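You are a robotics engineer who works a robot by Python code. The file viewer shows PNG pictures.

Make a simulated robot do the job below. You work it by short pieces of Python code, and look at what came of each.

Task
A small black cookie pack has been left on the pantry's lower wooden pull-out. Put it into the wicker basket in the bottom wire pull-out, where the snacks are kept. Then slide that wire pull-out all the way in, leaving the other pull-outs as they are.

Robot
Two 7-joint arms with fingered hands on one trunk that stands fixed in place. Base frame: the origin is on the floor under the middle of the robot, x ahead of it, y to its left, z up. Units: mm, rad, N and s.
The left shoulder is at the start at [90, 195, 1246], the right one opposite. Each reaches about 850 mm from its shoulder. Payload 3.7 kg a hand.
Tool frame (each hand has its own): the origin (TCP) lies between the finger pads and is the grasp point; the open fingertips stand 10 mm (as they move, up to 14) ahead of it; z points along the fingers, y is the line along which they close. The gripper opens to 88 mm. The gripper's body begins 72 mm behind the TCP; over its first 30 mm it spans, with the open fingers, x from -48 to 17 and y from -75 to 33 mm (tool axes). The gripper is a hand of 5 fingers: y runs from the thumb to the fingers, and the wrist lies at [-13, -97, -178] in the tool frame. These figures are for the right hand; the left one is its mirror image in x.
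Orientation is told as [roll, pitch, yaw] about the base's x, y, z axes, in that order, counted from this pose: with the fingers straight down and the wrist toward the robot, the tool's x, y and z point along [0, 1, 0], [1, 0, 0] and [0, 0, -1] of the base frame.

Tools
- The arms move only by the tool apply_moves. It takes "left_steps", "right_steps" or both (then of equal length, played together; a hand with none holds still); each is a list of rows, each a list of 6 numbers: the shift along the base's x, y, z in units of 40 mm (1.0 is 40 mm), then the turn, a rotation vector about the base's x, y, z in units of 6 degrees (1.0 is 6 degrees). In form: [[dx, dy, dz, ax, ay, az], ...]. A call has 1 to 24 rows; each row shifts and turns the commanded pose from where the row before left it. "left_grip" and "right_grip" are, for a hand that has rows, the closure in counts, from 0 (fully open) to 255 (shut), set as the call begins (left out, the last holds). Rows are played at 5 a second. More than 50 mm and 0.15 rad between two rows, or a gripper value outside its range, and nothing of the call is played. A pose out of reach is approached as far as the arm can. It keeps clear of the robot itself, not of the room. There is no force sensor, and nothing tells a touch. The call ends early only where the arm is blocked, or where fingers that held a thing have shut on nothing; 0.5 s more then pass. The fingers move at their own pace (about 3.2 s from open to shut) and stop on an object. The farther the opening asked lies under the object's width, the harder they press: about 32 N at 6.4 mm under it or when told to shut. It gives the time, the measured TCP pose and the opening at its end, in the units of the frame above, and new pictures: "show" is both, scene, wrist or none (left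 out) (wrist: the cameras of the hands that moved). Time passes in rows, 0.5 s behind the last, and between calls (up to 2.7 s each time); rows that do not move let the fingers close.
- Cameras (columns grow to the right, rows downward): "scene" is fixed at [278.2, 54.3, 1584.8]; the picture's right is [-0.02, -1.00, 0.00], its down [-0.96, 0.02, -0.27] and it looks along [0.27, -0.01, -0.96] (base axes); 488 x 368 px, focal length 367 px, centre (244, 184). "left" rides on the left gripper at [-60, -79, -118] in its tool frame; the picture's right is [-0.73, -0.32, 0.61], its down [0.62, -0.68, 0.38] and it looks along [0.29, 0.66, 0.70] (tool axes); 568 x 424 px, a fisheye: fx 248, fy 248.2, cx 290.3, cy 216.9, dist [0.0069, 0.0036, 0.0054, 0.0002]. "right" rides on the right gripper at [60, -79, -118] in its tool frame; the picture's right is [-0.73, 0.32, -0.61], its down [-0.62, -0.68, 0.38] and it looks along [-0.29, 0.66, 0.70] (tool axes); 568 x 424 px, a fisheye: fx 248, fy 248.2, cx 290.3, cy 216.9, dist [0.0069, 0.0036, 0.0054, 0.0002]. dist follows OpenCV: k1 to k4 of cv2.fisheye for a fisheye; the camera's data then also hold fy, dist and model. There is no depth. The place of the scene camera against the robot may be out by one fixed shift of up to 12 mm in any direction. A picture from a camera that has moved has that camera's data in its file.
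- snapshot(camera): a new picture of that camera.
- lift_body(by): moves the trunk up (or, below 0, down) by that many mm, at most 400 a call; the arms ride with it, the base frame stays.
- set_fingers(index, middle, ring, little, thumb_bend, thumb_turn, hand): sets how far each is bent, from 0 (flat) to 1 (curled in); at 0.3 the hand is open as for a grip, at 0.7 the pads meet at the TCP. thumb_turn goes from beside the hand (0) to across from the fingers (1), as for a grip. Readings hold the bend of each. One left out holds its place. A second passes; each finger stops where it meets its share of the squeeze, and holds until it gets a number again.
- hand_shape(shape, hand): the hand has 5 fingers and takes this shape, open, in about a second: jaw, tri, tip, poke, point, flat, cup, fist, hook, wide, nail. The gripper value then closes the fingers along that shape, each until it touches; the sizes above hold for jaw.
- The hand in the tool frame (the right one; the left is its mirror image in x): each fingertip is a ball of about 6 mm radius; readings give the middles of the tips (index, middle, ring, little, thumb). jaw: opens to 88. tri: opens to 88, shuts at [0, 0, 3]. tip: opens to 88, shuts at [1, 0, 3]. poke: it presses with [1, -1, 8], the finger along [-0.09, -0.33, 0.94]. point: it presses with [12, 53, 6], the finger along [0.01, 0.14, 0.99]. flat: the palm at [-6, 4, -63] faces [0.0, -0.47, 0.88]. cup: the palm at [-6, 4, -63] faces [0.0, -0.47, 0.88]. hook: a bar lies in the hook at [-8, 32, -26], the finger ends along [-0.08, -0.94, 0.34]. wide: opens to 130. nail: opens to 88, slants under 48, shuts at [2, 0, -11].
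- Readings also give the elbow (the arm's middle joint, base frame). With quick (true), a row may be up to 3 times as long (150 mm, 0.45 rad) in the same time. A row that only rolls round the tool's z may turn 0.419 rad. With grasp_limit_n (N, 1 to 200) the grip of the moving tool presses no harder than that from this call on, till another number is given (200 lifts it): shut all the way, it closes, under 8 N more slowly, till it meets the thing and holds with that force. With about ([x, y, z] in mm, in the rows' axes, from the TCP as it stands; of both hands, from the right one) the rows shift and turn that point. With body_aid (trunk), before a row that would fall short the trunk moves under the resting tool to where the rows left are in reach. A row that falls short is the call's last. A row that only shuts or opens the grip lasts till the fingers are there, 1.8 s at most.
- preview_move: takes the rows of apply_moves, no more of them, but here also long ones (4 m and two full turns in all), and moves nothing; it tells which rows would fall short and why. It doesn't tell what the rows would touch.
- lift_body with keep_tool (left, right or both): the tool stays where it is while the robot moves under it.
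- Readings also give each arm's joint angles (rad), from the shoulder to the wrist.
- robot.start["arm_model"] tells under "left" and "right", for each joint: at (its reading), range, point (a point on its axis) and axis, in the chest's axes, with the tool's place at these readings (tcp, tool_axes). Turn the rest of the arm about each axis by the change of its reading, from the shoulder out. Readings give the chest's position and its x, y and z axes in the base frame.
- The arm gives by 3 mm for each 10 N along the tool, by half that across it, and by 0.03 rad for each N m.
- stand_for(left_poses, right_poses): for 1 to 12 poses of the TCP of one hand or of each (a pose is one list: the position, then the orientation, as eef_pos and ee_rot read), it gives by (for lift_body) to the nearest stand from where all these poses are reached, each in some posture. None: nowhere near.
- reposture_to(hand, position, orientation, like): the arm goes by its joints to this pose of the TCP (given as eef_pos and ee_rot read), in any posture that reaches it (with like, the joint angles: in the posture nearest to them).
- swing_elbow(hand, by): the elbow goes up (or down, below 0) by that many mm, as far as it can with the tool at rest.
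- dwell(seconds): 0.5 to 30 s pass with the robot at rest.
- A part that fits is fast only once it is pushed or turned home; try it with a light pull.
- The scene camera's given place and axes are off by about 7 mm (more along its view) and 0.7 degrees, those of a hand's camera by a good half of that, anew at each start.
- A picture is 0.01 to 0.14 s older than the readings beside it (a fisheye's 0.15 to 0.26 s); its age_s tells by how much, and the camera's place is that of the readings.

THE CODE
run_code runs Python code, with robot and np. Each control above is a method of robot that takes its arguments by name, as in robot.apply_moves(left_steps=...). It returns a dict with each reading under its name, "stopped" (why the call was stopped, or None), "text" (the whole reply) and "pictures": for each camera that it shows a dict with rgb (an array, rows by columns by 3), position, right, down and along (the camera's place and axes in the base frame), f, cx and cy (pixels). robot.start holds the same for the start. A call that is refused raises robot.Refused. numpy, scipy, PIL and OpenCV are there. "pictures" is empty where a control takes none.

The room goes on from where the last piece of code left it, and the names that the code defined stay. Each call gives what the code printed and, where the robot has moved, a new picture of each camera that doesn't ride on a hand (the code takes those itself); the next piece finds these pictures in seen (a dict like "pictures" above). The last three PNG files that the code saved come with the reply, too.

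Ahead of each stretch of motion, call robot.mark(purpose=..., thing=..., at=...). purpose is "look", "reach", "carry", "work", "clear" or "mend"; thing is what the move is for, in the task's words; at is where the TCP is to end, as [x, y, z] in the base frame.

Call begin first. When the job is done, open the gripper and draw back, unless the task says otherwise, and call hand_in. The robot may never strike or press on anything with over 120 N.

Request:
begin()

```text
The code runs in /workdir/runs/start0.
clock: 0.0
left_eef_pos: [525.0, 285.6, 998.6]
left_ee_rot: [-0.001, -0.001, 0.001]
left_finger_gap: 87.5
left_shape: jaw
left_bend: [0.3, 0.3, 0.3, 0.3, 0.3, 0.97]
left_fingertips: [[-4.7, 48.8, 2.2], [8.9, 49.9, 2.7], [23.5, 50.1, 0.4], [36.5, 47.5, -16.0], [0.1, -50.4, 0.9]]
left_joint angles: [0.438, 0.759, -0.131, 2.142, 0.642, -1.59, 0.468]
left_elbow: [190.5, 423.1, 1022.4]
right_eef_pos: [440.5, -147.9, 1065.9]
right_ee_rot: [0.0, 0.002, -0.001]
right_finger_gap: 87.7
right_shape: jaw
right_bend: [0.3, 0.3, 0.3, 0.3, 0.3, 0.97]
right_fingertips: [[4.9, 49.0, 2.3], [-9.4, 49.1, 2.7], [-23.7, 49.8, 0.8], [-36.4, 47.3, -16.1], [-0.3, -50.3, 1.2]]
right_joint angles: [1.061, 0.883, -0.869, 2.51, -2.34, 1.84, -1.908]
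right_elbow: [285.3, -437.0, 1124.1]
trunk travel left (down, up): [-264.0, 151.0]
chest position: [71.3, -0.1, 1248.1]
chest axes: [[0.991, -0.0002, -0.1337], [0.0002, 1.0, 0.0], [0.1337, 0.0, 0.991]]
at 0 s; pictures: scene
```

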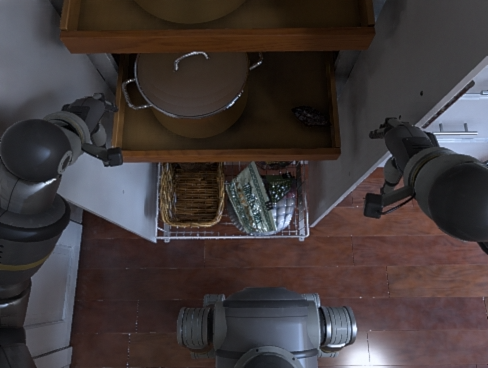

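```python
from PIL import Image
import cv2
print(robot.start.keys())
print(robot.start['arm_model'])
def save(p,name,s=2,g=1.0):
    a=p['rgb'].astype(float)/255
    a=(a**g*255).astype(np.uint8)
    im=Image.fromarray(a); im=im.resize((int(im.width*s),int(im.height*s)),Image.BICUBIC); im.save(name)
P={}
for c in ['scene','left','right']:
    r=robot.snapshot(camera=c)
    P[c]=r['pictures'][c]
    print(c,{k:v for k,v in P[c].items() if k!='rgb'})
    save(P[c],c+'.png',3 if c=='scene' else 2,0.6)
```

```text
dict_keys(['stopped', 'text', 'clock', 'left_eef_pos', 'left_ee_rot', 'left_finger_gap', 'left_shape', 'left_bend', 'left_fingertips', 'left_joint angles', 'left_elbow', 'right_eef_pos', 'right_ee_rot', 'right_finger_gap', 'right_shape', 'right_bend', 'right_fingertips', 'right_joint angles', 'right_elbow', 'trunk travel left (down, up)', 'chest position', 'chest axes', 'pictures', 'arm_model'])
{'left': {'at': [0.43825, 0.75869, -0.13107, 2.14169, 0.64228, -1.58947, 0.46845], 'range': [[-1.15192, 2.96706], [-0.40143, 2.56563], [-2.56563, 2.56563], [0.03491, 2.51327], [-2.86234, 2.86234], [-2.00713, 2.00713], [-3.00197, 3.00197]], 'point': [[20.0, 125.0, 0.0], [20.0, 195.0, 0.0], [50.7, 263.7, -65.6], [150.6, 421.1, -208.5], [234.6, 392.5, -156.7], [364.3, 298.2, -22.8], [403.0, 298.2, -61.9]], 'axis': [[0.0, -1.0, 0.0], [0.9055, 0.0, 0.4243], [-0.308, -0.6879, 0.6572], [0.171, -0.7196, -0.673], [-0.6211, 0.4516, -0.6406], [-0.3212, -0.8922, -0.3175], [-0.7032, 0.0001, 0.711]], 'slides': [False, False, False, False, False, False, False], 'tcp': [484.1, 285.6, -186.1], 'tool_axes': [[0.0002, 1.0, 0.0], [0.991, -0.0002, 0.1337], [0.1337, 0.0, -0.991]]}, 'right': {'at': [1.06168, 0.88226, -0.8697, 2.50996, -2.34084, 1.8394, -1.9073], 'range': [[-1.15192, 2.96706], [-0.40143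, 2.56563], [-2.56563, 2.56563], [0.03491, 2.51327], [-2.86234, 2.86234], [-2.00713, 2.00713], [-3.00197, 3.00197]], 'point': [[20.0, -125.0, 0.0], [20.0, -195.0, 0.0], [75.4, -272.1, -30.9], [229.5, -437.4, -94.8], [263.6, -349.9, -53.1], [272.4, -159.8, 33.2], [310.9, -159.9, -6.1]], 'axis': [[0.0, -1.0, 0.0], [-0.4874, 0.0, -0.8732], [0.5548, -0.7722, -0.3097], [-0.0624, -0.4098, 0.91], [0.0421, 0.9099, 0.4127], [-0.6724, 0.3313, -0.6619], [0.7013, -0.0008, -0.7128]], 'slides': [False, False, False, False, False, False, False], 'tcp': [391.7, -147.3, -130.4], 'tool_axes': [[0.0013, 1.0, 0.0002], [0.9914, -0.0013, 0.1311], [0.1311, 0.0001, -0.9914]]}}
scene {'position': array([ 278.2,   54.3, 1584.8]), 'right': array([-0.0203, -0.9998,  0.    ]), 'down': array([-0.9622,  0.0196, -0.2717]), 'along': array([ 0.2717, -0.0055, -0.9624]), 'f': 366.8, 'cx': 244.0, 'cy': 184.0, 'age_s': 0.077}
left {'position': array([ 446.3,  226. , 1116.7]), 'right': array([-0.323 , -0.7257, -0.6074]), 'down': array([-0.6813,  0.6239, -0.383 ]), 'along': array([ 0.6569,  0.2901, -0.696 ]), 'f': 248.0, 'cx': 290.3, 'cy': 216.9, 'fy': 248.2, 'dist': array([0.0069, 0.0036, 0.0054, 0.0002]), 'model': 'fisheye', 'age_s': 0.215}
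right {'position': array([ 360.6,  -86.9, 1185. ]), 'right': array([ 0.3224, -0.7259,  0.6075]), 'down': array([-0.6835, -0.6226, -0.3811]), 'along': array([ 0.6548, -0.2924, -0.6969]), 'f': 248.0, 'cx': 290.3, 'cy': 216.9, 'fy': 248.2, 'dist': array([0.0069, 0.0036, 0.0054, 0.0002]), 'model': 'fisheye', 'age_s': 0.195}
at 0 s; pictures: scene.png, left.png, right.png
```

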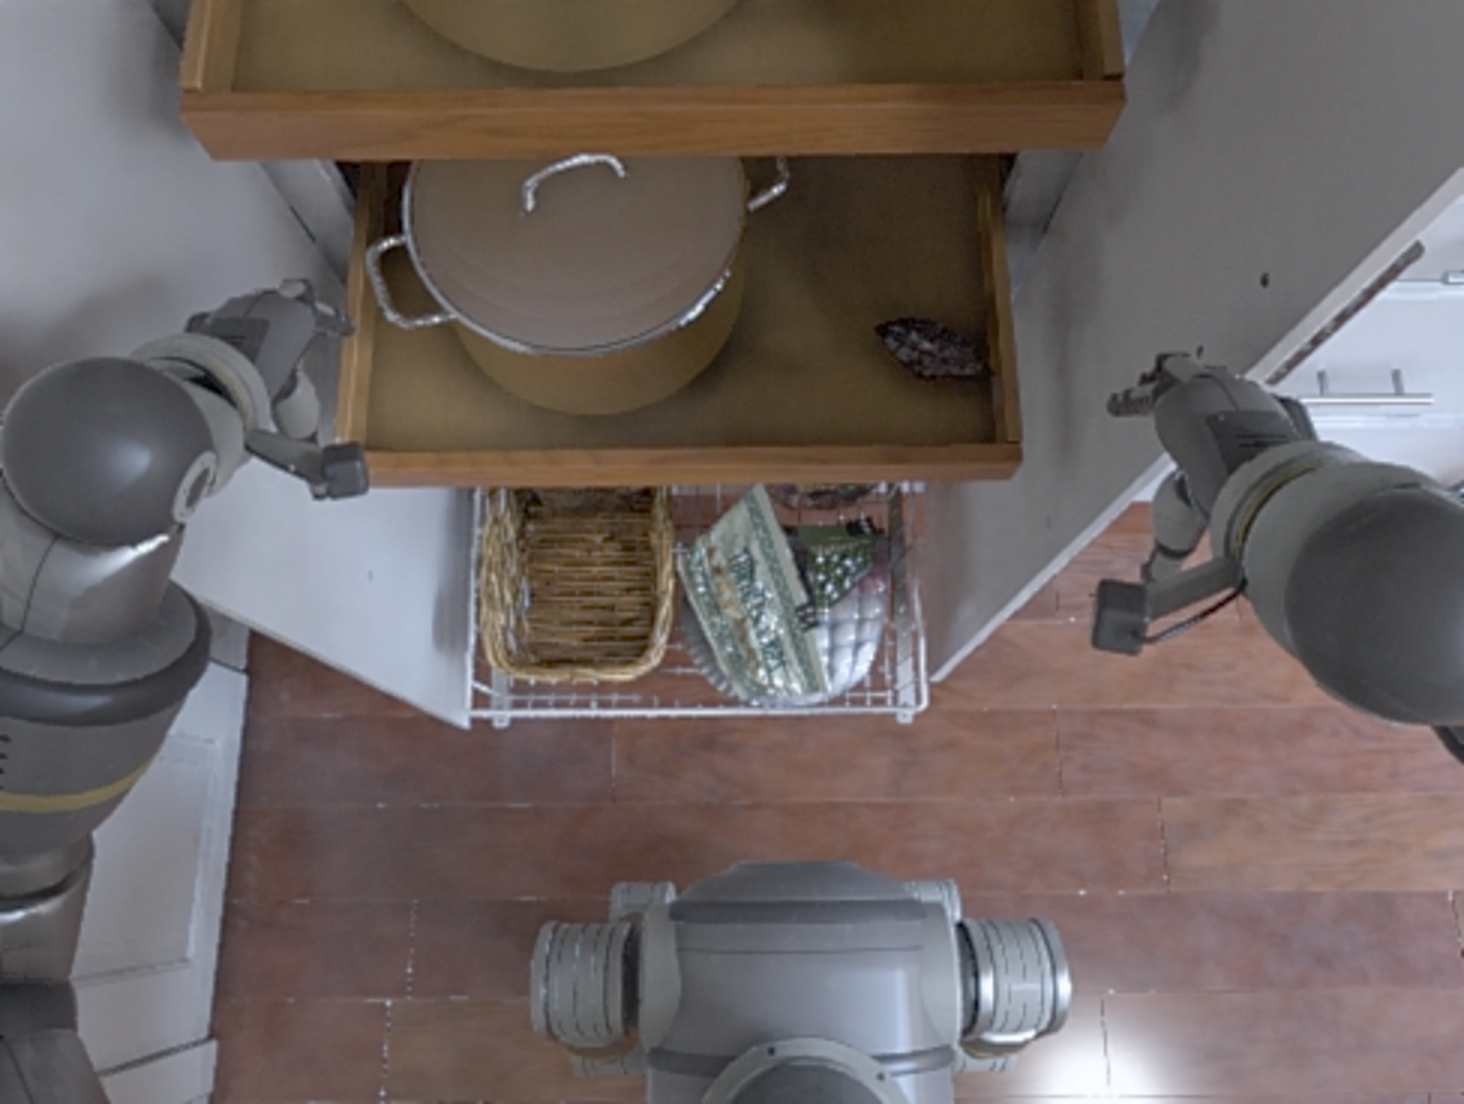

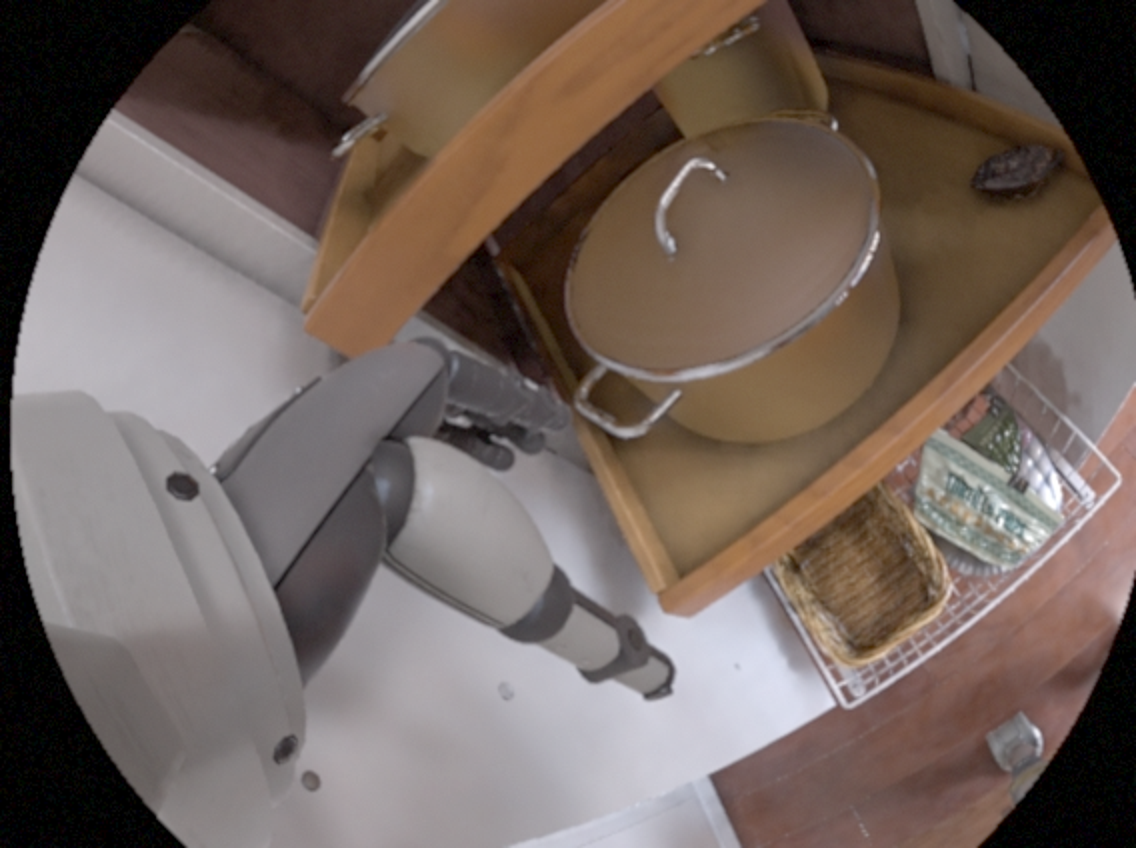

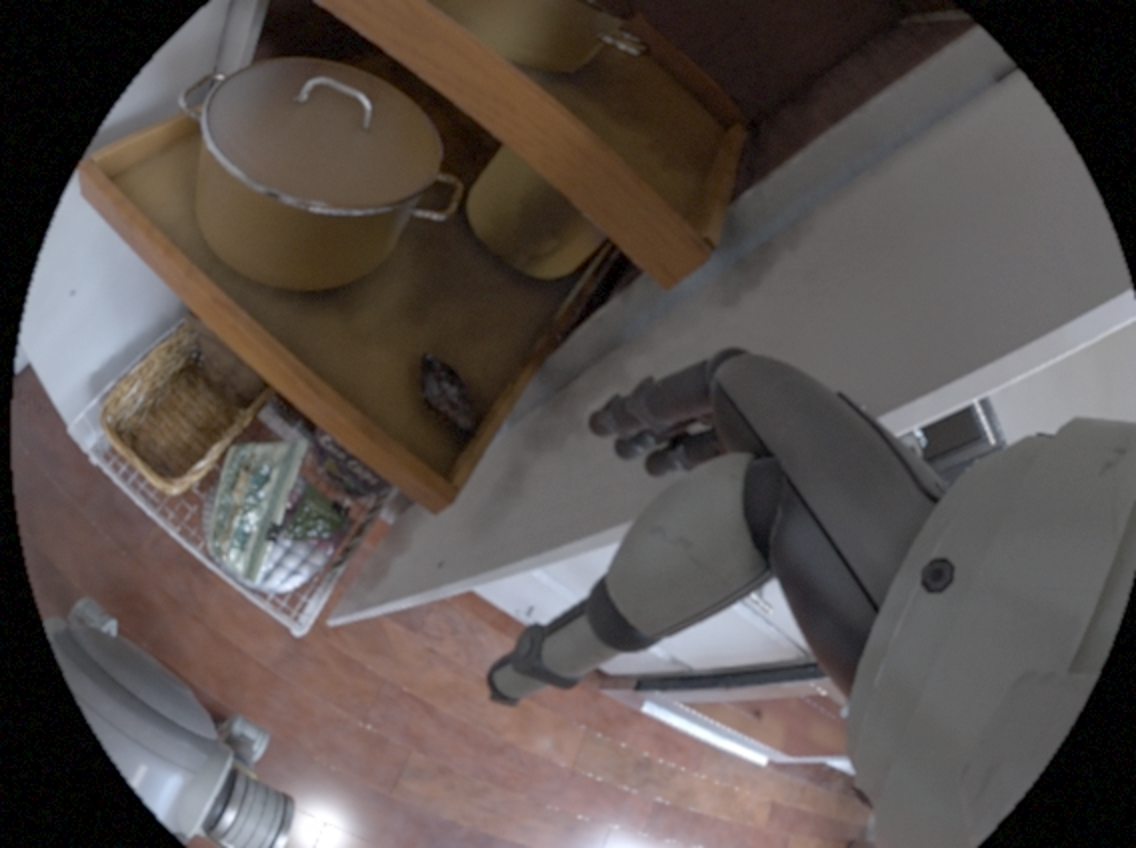

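```python
def ray(p,u,v):
    if p.get('model')=='fisheye':
        K=np.array([[p['f'],0,p['cx']],[0,p['fy'],p['cy']],[0,0,1.]])
        x=(u-p['cx'])/p['f'];y=(v-p['cy'])/p['fy']
        td=np.hypot(x,y);t=td;k=p['dist']
        for i in range(30):
            t=td/(1+k[0]*t**2+k[1]*t**4+k[2]*t**6+k[3]*t**8)
        d=np.array([x/td*np.sin(t),y/td*np.sin(t),np.cos(t)])
    else:
        d=np.array([(u-p['cx'])/p['f'],(v-p['cy'])/p['f'],1.]);d/=np.linalg.norm(d)
    w=d[0]*p['right']+d[1]*p['down']+d[2]*p['along']
    return np.array(p['position']),w/np.linalg.norm(w)
def proj(p,X):
    d=np.array(X,float)-p['position']
    x,y,z=d@p['right'],d@p['down'],d@p['along']
    if p.get('model')=='fisheye':
        r=np.hypot(x,y);t=np.arctan2(r,z);k=p['dist']
        td=t*(1+k[0]*t**2+k[1]*t**4+k[2]*t**6+k[3]*t**8)
        return np.array([p['cx']+p['f']*td*x/r,p['cy']+p['fy']*td*y/r])
    return np.array([p['cx']+p['f']*x/z,p['cy']+p['f']*y/z])
def tri(obs):
    A=np.zeros((3,3));b=np.zeros(3)
    for p,u,v in obs:
        o,d=ray(p,u,v);M=np.eye(3)-np.outer(d,d);A+=M;b+=M@o
    X=np.linalg.solve(A,b)
    return X.round(1),[np.round(proj(p,X)-[u,v],1).tolist() for p,u,v in obs]
def onz(p,u,v,z):
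    o,d=ray(p,u,v);return (o+d*(z-o[2])/d[2]).round(1)
S=lambda u,v:(P['scene'],u/3-.33,v/3-.33)
L=lambda u,v:(P['left'],u/2-.25,v/2-.25)
R=lambda u,v:(P['right'],u/2-.25,v/2-.25)
print('pack',tri([S(932,348),L(1016,170),R(447,392)]))
print('pack left tip',tri([S(877,329),L(973,184),R(426,354)]))
print('low FL top',tri([S(336,452),L(660,598),R(81,165)]))
print('low FR top',tri([S(1021,448),R(455,492)]))
print('low FR bot',tri([S(1009,477),R(436,513)]))
print('up FR top',tri([S(1124,85),R(714,246)]))
print('up FR bot',tri([S(1105,147),R(669,288)]))
print('up FL top',tri([S(181,97),L(305,317)]))
print('up FL bot',tri([S(215,159),L(352,359)]))
print('wire FL',tri([S(470,715),L(846,706),R(70,432)]))
print('wire FR',tri([S(926,710),L(1120,480),R(299,634)]))
print('right door bottom corner',tri([S(936,680),R(329,624)]))
print('left door bottom corner',tri([S(467,727),L(836,706)]))
print('lid handle',tri([S(526,211),L(671,252),R(301,99)]))
print('lid handle2',tri([S(623,176),L(724,178),R(366,126)]))
def crop(p,box,name,s=6,g=0.6):
    a=p['rgb'].astype(float)/255
    a=(a**g*255).astype(np.uint8)
    im=Image.fromarray(a).crop(box); im=im.resize((im.width*s,im.height*s),Image.BICUBIC); im.save(name)
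crop(P['scene'],(270,85,350,165),'c1.png',12,0.5)
crop(P['right'],(185,155,285,265),'c2.png',10,0.5)
crop(P['left'],(470,50,560,130),'c3.png',10,0.5)
```

```text
pack (array([ 664.7, -108.3,  784.6]), [[-1.5, 2.3], [-1.3, -1.1], [2.3, 0.2]])
pack left tip (array([683.7, -66.2, 785. ]), [[-1.2, 1.7], [-0.8, -0.7], [1.8, 0.1]])
low FL top (array([572.1, 353.3, 801.1]), [[-2.0, 5.5], [1.6, -1.7], [4.7, -3.4]])
low FR top (array([ 579.7, -169.7,  788.1]), [[-2.0, 1.3], [2.9, 0.1]])
low FR bot (array([ 573.4, -172.7,  739.9]), [[-1.4, 1.2], [2.2, -0.2]])
up FR top (array([ 688.4, -168.1, 1068.8]), [[-1.5, 0.2], [1.4, 0.9]])
up FR bot (array([ 681.5, -171.2, 1023.2]), [[-1.6, 0.2], [1.6, 1.0]])
up FL top (array([ 690.4,  356.1, 1067.8]), [[-3.1, 1.0], [3.0, -3.9]])
up FL bot (array([ 671.2,  350.8, 1037.6]), [[-4.1, 1.5], [4.0, -5.6]])
wire FL (array([436.7, 350.1, 354.8]), [[-1.8, 2.1], [1.6, -1.8], [0.9, -1.3]])
wire FR (array([ 433.4, -155.1,  361.8]), [[-2.3, 1.4], [0.5, -0.9], [2.1, -0.0]])
right door bottom corner (array([ 480.4, -189. ,  298.1]), [[0.1, 0.2], [0.1, -0.3]])
left door bottom corner (array([444.5, 386.8, 219.6]), [[-2.1, 0.8], [1.5, -1.8]])
lid handle (array([718.3, 195.2, 906.8]), [[-2.2, 1.5], [1.0, -0.9], [2.2, 0.0]])
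lid handle2 (array([744.2, 127.4, 908.3]), [[-2.3, 1.5], [-0.0, -1.4], [1.9, 0.8]])
at 0 s; pictures: c1.png, c2.png, c3.png
```

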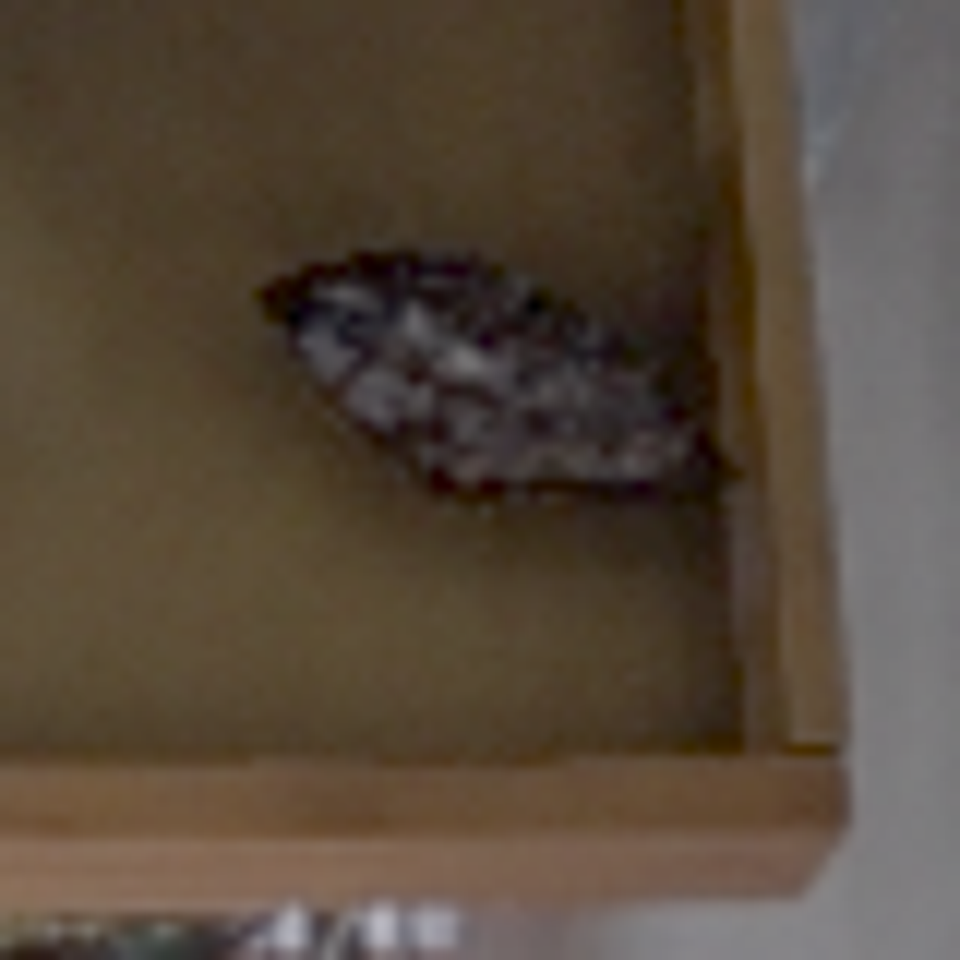

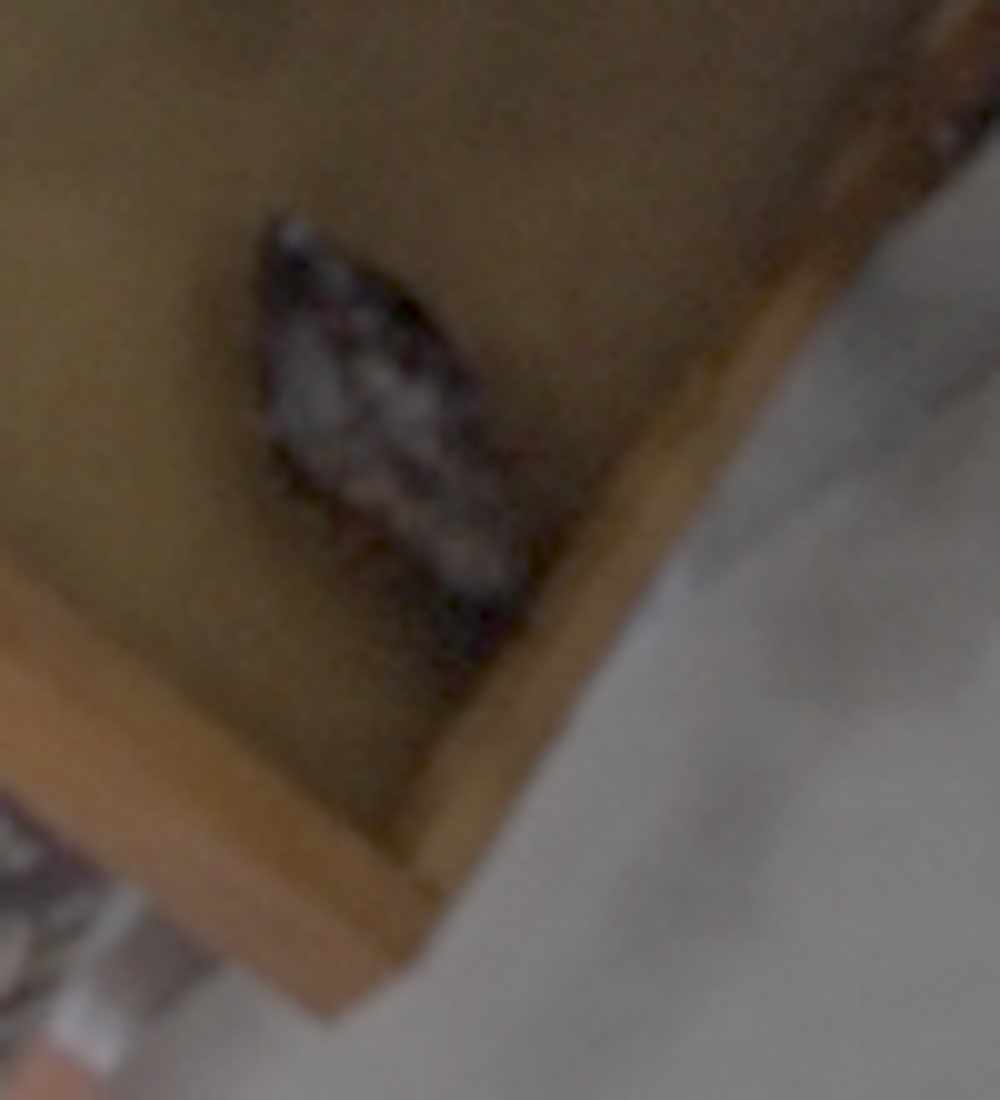

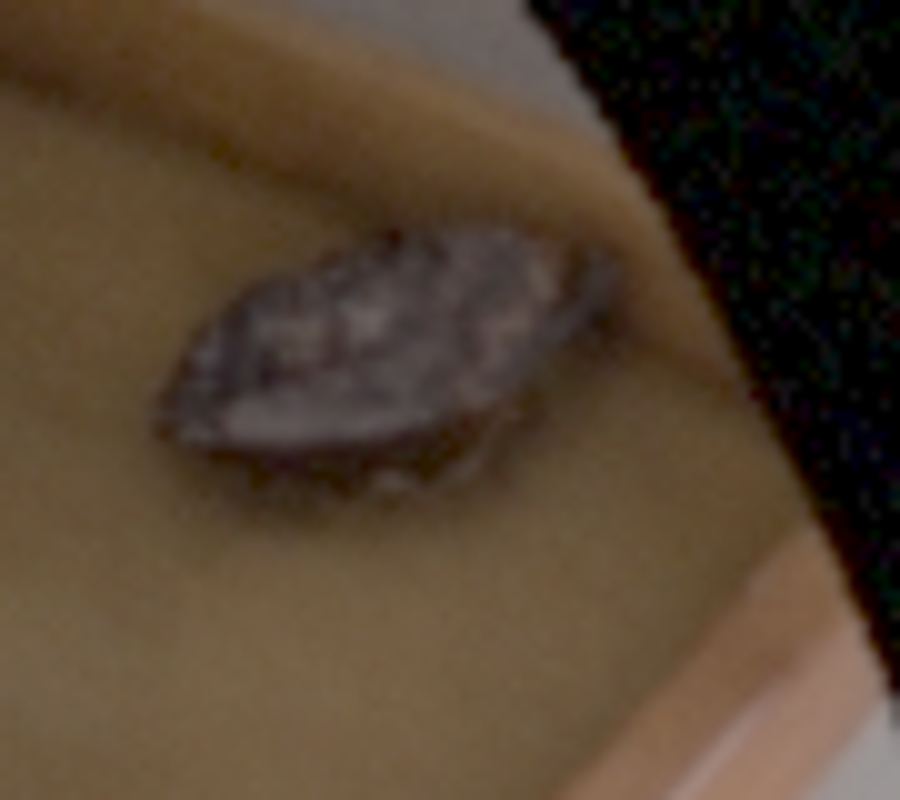

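```python
def avg(c,n=8):
    ims=[]
    for i in range(n):
        r=robot.snapshot(camera=c);p=r['pictures'][c];ims.append(p['rgb'].astype(float))
    p=dict(p);p['rgb']=np.mean(ims,0);return p
for c in ['scene','left','right']:
    P[c]=avg(c,6)
print(robot.snapshot(camera='scene')['text'])
def projN(p,D):
    x,y,z=D@p['right'],D@p['down'],D@p['along']
    if p.get('model')=='fisheye':
        r=np.hypot(x,y)+1e-9;t=np.arctan2(r,z);k=p['dist']
        td=t*(1+k[0]*t**2+k[1]*t**4+k[2]*t**6+k[3]*t**8)
        return p['cx']+p['f']*td*x/r,p['cy']+p['fy']*td*y/r
    return p['cx']+p['f']*x/z,p['cy']+p['f']*y/z
def view(p,target,name,f=700,W=1200,H=1000,g=0.55):
    a=np.array(target,float)-p['position'];a/=np.linalg.norm(a)
    r=np.array([0,-1.,0]);r-=a*(r@a);r/=np.linalg.norm(r);d=np.cross(a,r)
    u,v=np.meshgrid(np.arange(W),np.arange(H))
    D=((u-W/2)/f)[...,None]*r+((v-H/2)/f)[...,None]*d+a
    mu,mv=projN(p,D)
    im=cv2.remap(p['rgb'].astype(np.float32),mu.astype(np.float32),mv.astype(np.float32),cv2.INTER_CUBIC)
    Image.fromarray((np.clip(im/255,0,1)**g*255).astype(np.uint8)).save(name)
    return dict(position=np.array(p['position']),right=r,down=d,along=a,f=f,cx=W/2,cy=H/2,rgb=im)
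VL=view(P['left'],[700,100,750],'vl.png',480)
VR=view(P['right'],[650,-100,780],'vr.png',520)
for pose in [[540,250,400,0,0,0],[540,250,360,0,-0.3,0],[430,90,358,0,-0.5,0],[780,90,358,0,-0.5,0],[800,0,358,0,-0.5,0],[830,-50,358,0,-0.5,0],[860,-50,358,0,-0.5,0],[665,-105,770,0,0,0]]:
    print(pose,robot.stand_for(right_poses=[pose])['text'])
```

```text
taken
[540, 250, 400, 0, 0, 0] by: None
[540, 250, 360, 0, -0.3, 0] by: None
[430, 90, 358, 0, -0.5, 0] by: None
[780, 90, 358, 0, -0.5, 0] by: None
[800, 0, 358, 0, -0.5, 0] by: None
[830, -50, 358, 0, -0.5, 0] by: None
[860, -50, 358, 0, -0.5, 0] by: None
[665, -105, 770, 0, 0, 0] by: -100.0
at 0 s; pictures: scene, vl.png, vr.png
```

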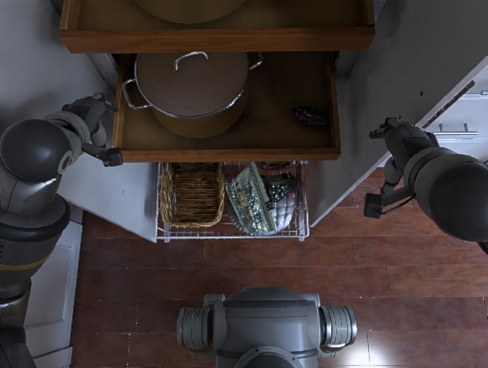

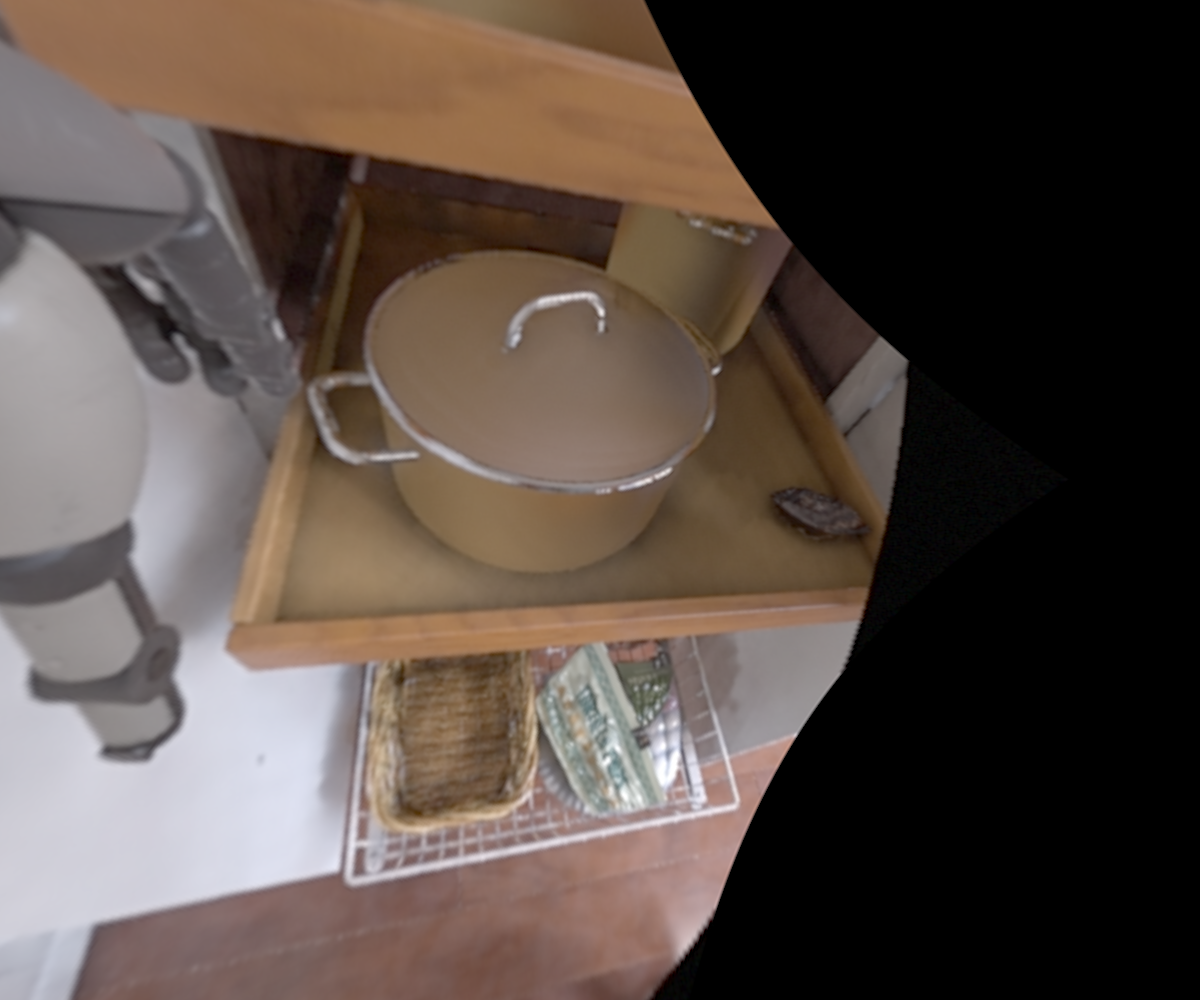

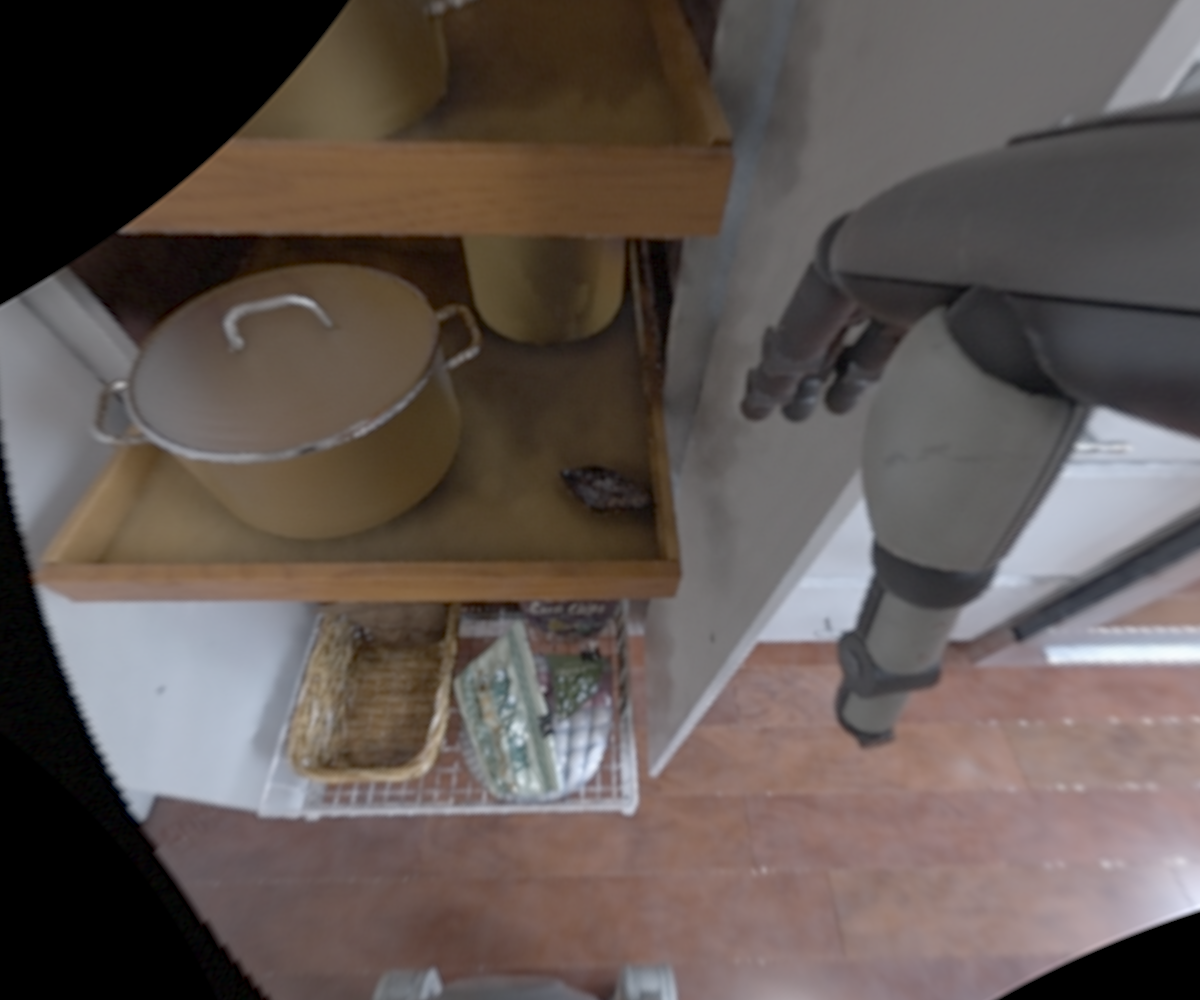

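```python
import time
t=time.time()
print(robot.stand_for(right_poses=[[665,-105,770,0,0,0]]))
for z in [650,550,500,450,400,350]:
    print(z,[robot.stand_for(right_poses=[[x,-100,z,0,0,0]]).get('by') for x in [350,430,550,700,800]])
print(time.time()-t)
r=robot.preview_move(right_steps=[[0,3,-4,0,0,0],[0,0,-4,0,0,0],[0,0,-4,0,0,0],[0,0,-4,0,0,0],[0,0,-1.7,0,0,0]])
print(r)
```

```text
{'stopped': None, 'text': 'by: -100.0', 'by': -100.0, 'pictures': {}}
650 [0.0, 0.0, -100.0, -200.0, -200.0]
550 [-100.0, -100.0, -100.0, -200.0, -200.0]
500 [-100.0, -100.0, -200.0, -200.0, -200.0]
450 [None, -200.0, -200.0, -200.0, None]
400 [None, -100.0, -200.0, -200.0, None]
350 [None, None, -200.0, None, None]
3.6387243270874023
{'stopped': None, 'text': 'right hand would fall short: row 3, 4, 5 (row 3: joint 3, 5 at its end (1 is at the shoulder); short by 51.0 mm and 0.017 rad; no clear posture reaches the last pose from here; with body_aid the robot looks for a place from which the rows are in reach)\nright fingertips at the last pose, as now bent (base frame): [[490.0, -22.0, 357.0], [491.0, -36.0, 356.0], [491.0, -50.0, 359.0], [489.0, -63.0, 375.0], [391.0, -27.0, 358.0]]', 'right hand would fall short': 'row 3, 4, 5 (row 3: joint 3, 5 at its end (1 is at the shoulder); short by 51.0 mm and 0.017 rad; no clear posture reaches the last pose from here; with body_aid the robot looks for a place from which the rows are in reach)', 'right fingertips at the last pose, as now bent (base frame)': [[490.0, -22.0, 357.0], [491.0, -36.0, 356.0], [491.0, -50.0, 359.0], [489.0, -63.0, 375.0], [391.0, -27.0, 358.0]], 'pictures': {}}
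at 0 s; pictures: scene
```

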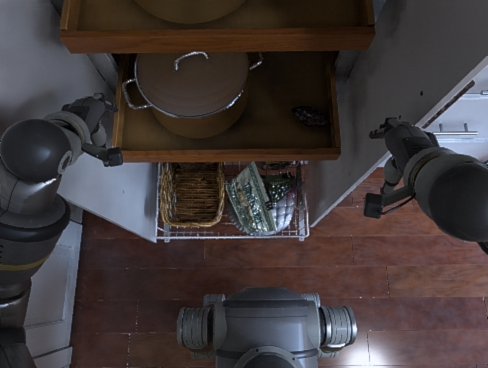

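```python
def grid(p,box,name,s=6,g=0.55,step=10):
    from PIL import ImageDraw
    a=np.clip(p['rgb'].astype(float)/255,0,1)
    a=(a**g*255).astype(np.uint8)
    im=Image.fromarray(a).crop(box); im=im.resize((im.width*s,im.height*s),Image.BICUBIC)
    im.save(name)
grid(P['scene'],(100,0,400,260),'c1.png',5)
grid(P['left'],(270,40,568,380),'c2.png',4)
grid(P['right'],(0,10,300,340),'c3.png',4)
```

```text
at 0 s; pictures: c1.png, c2.png, c3.png
```

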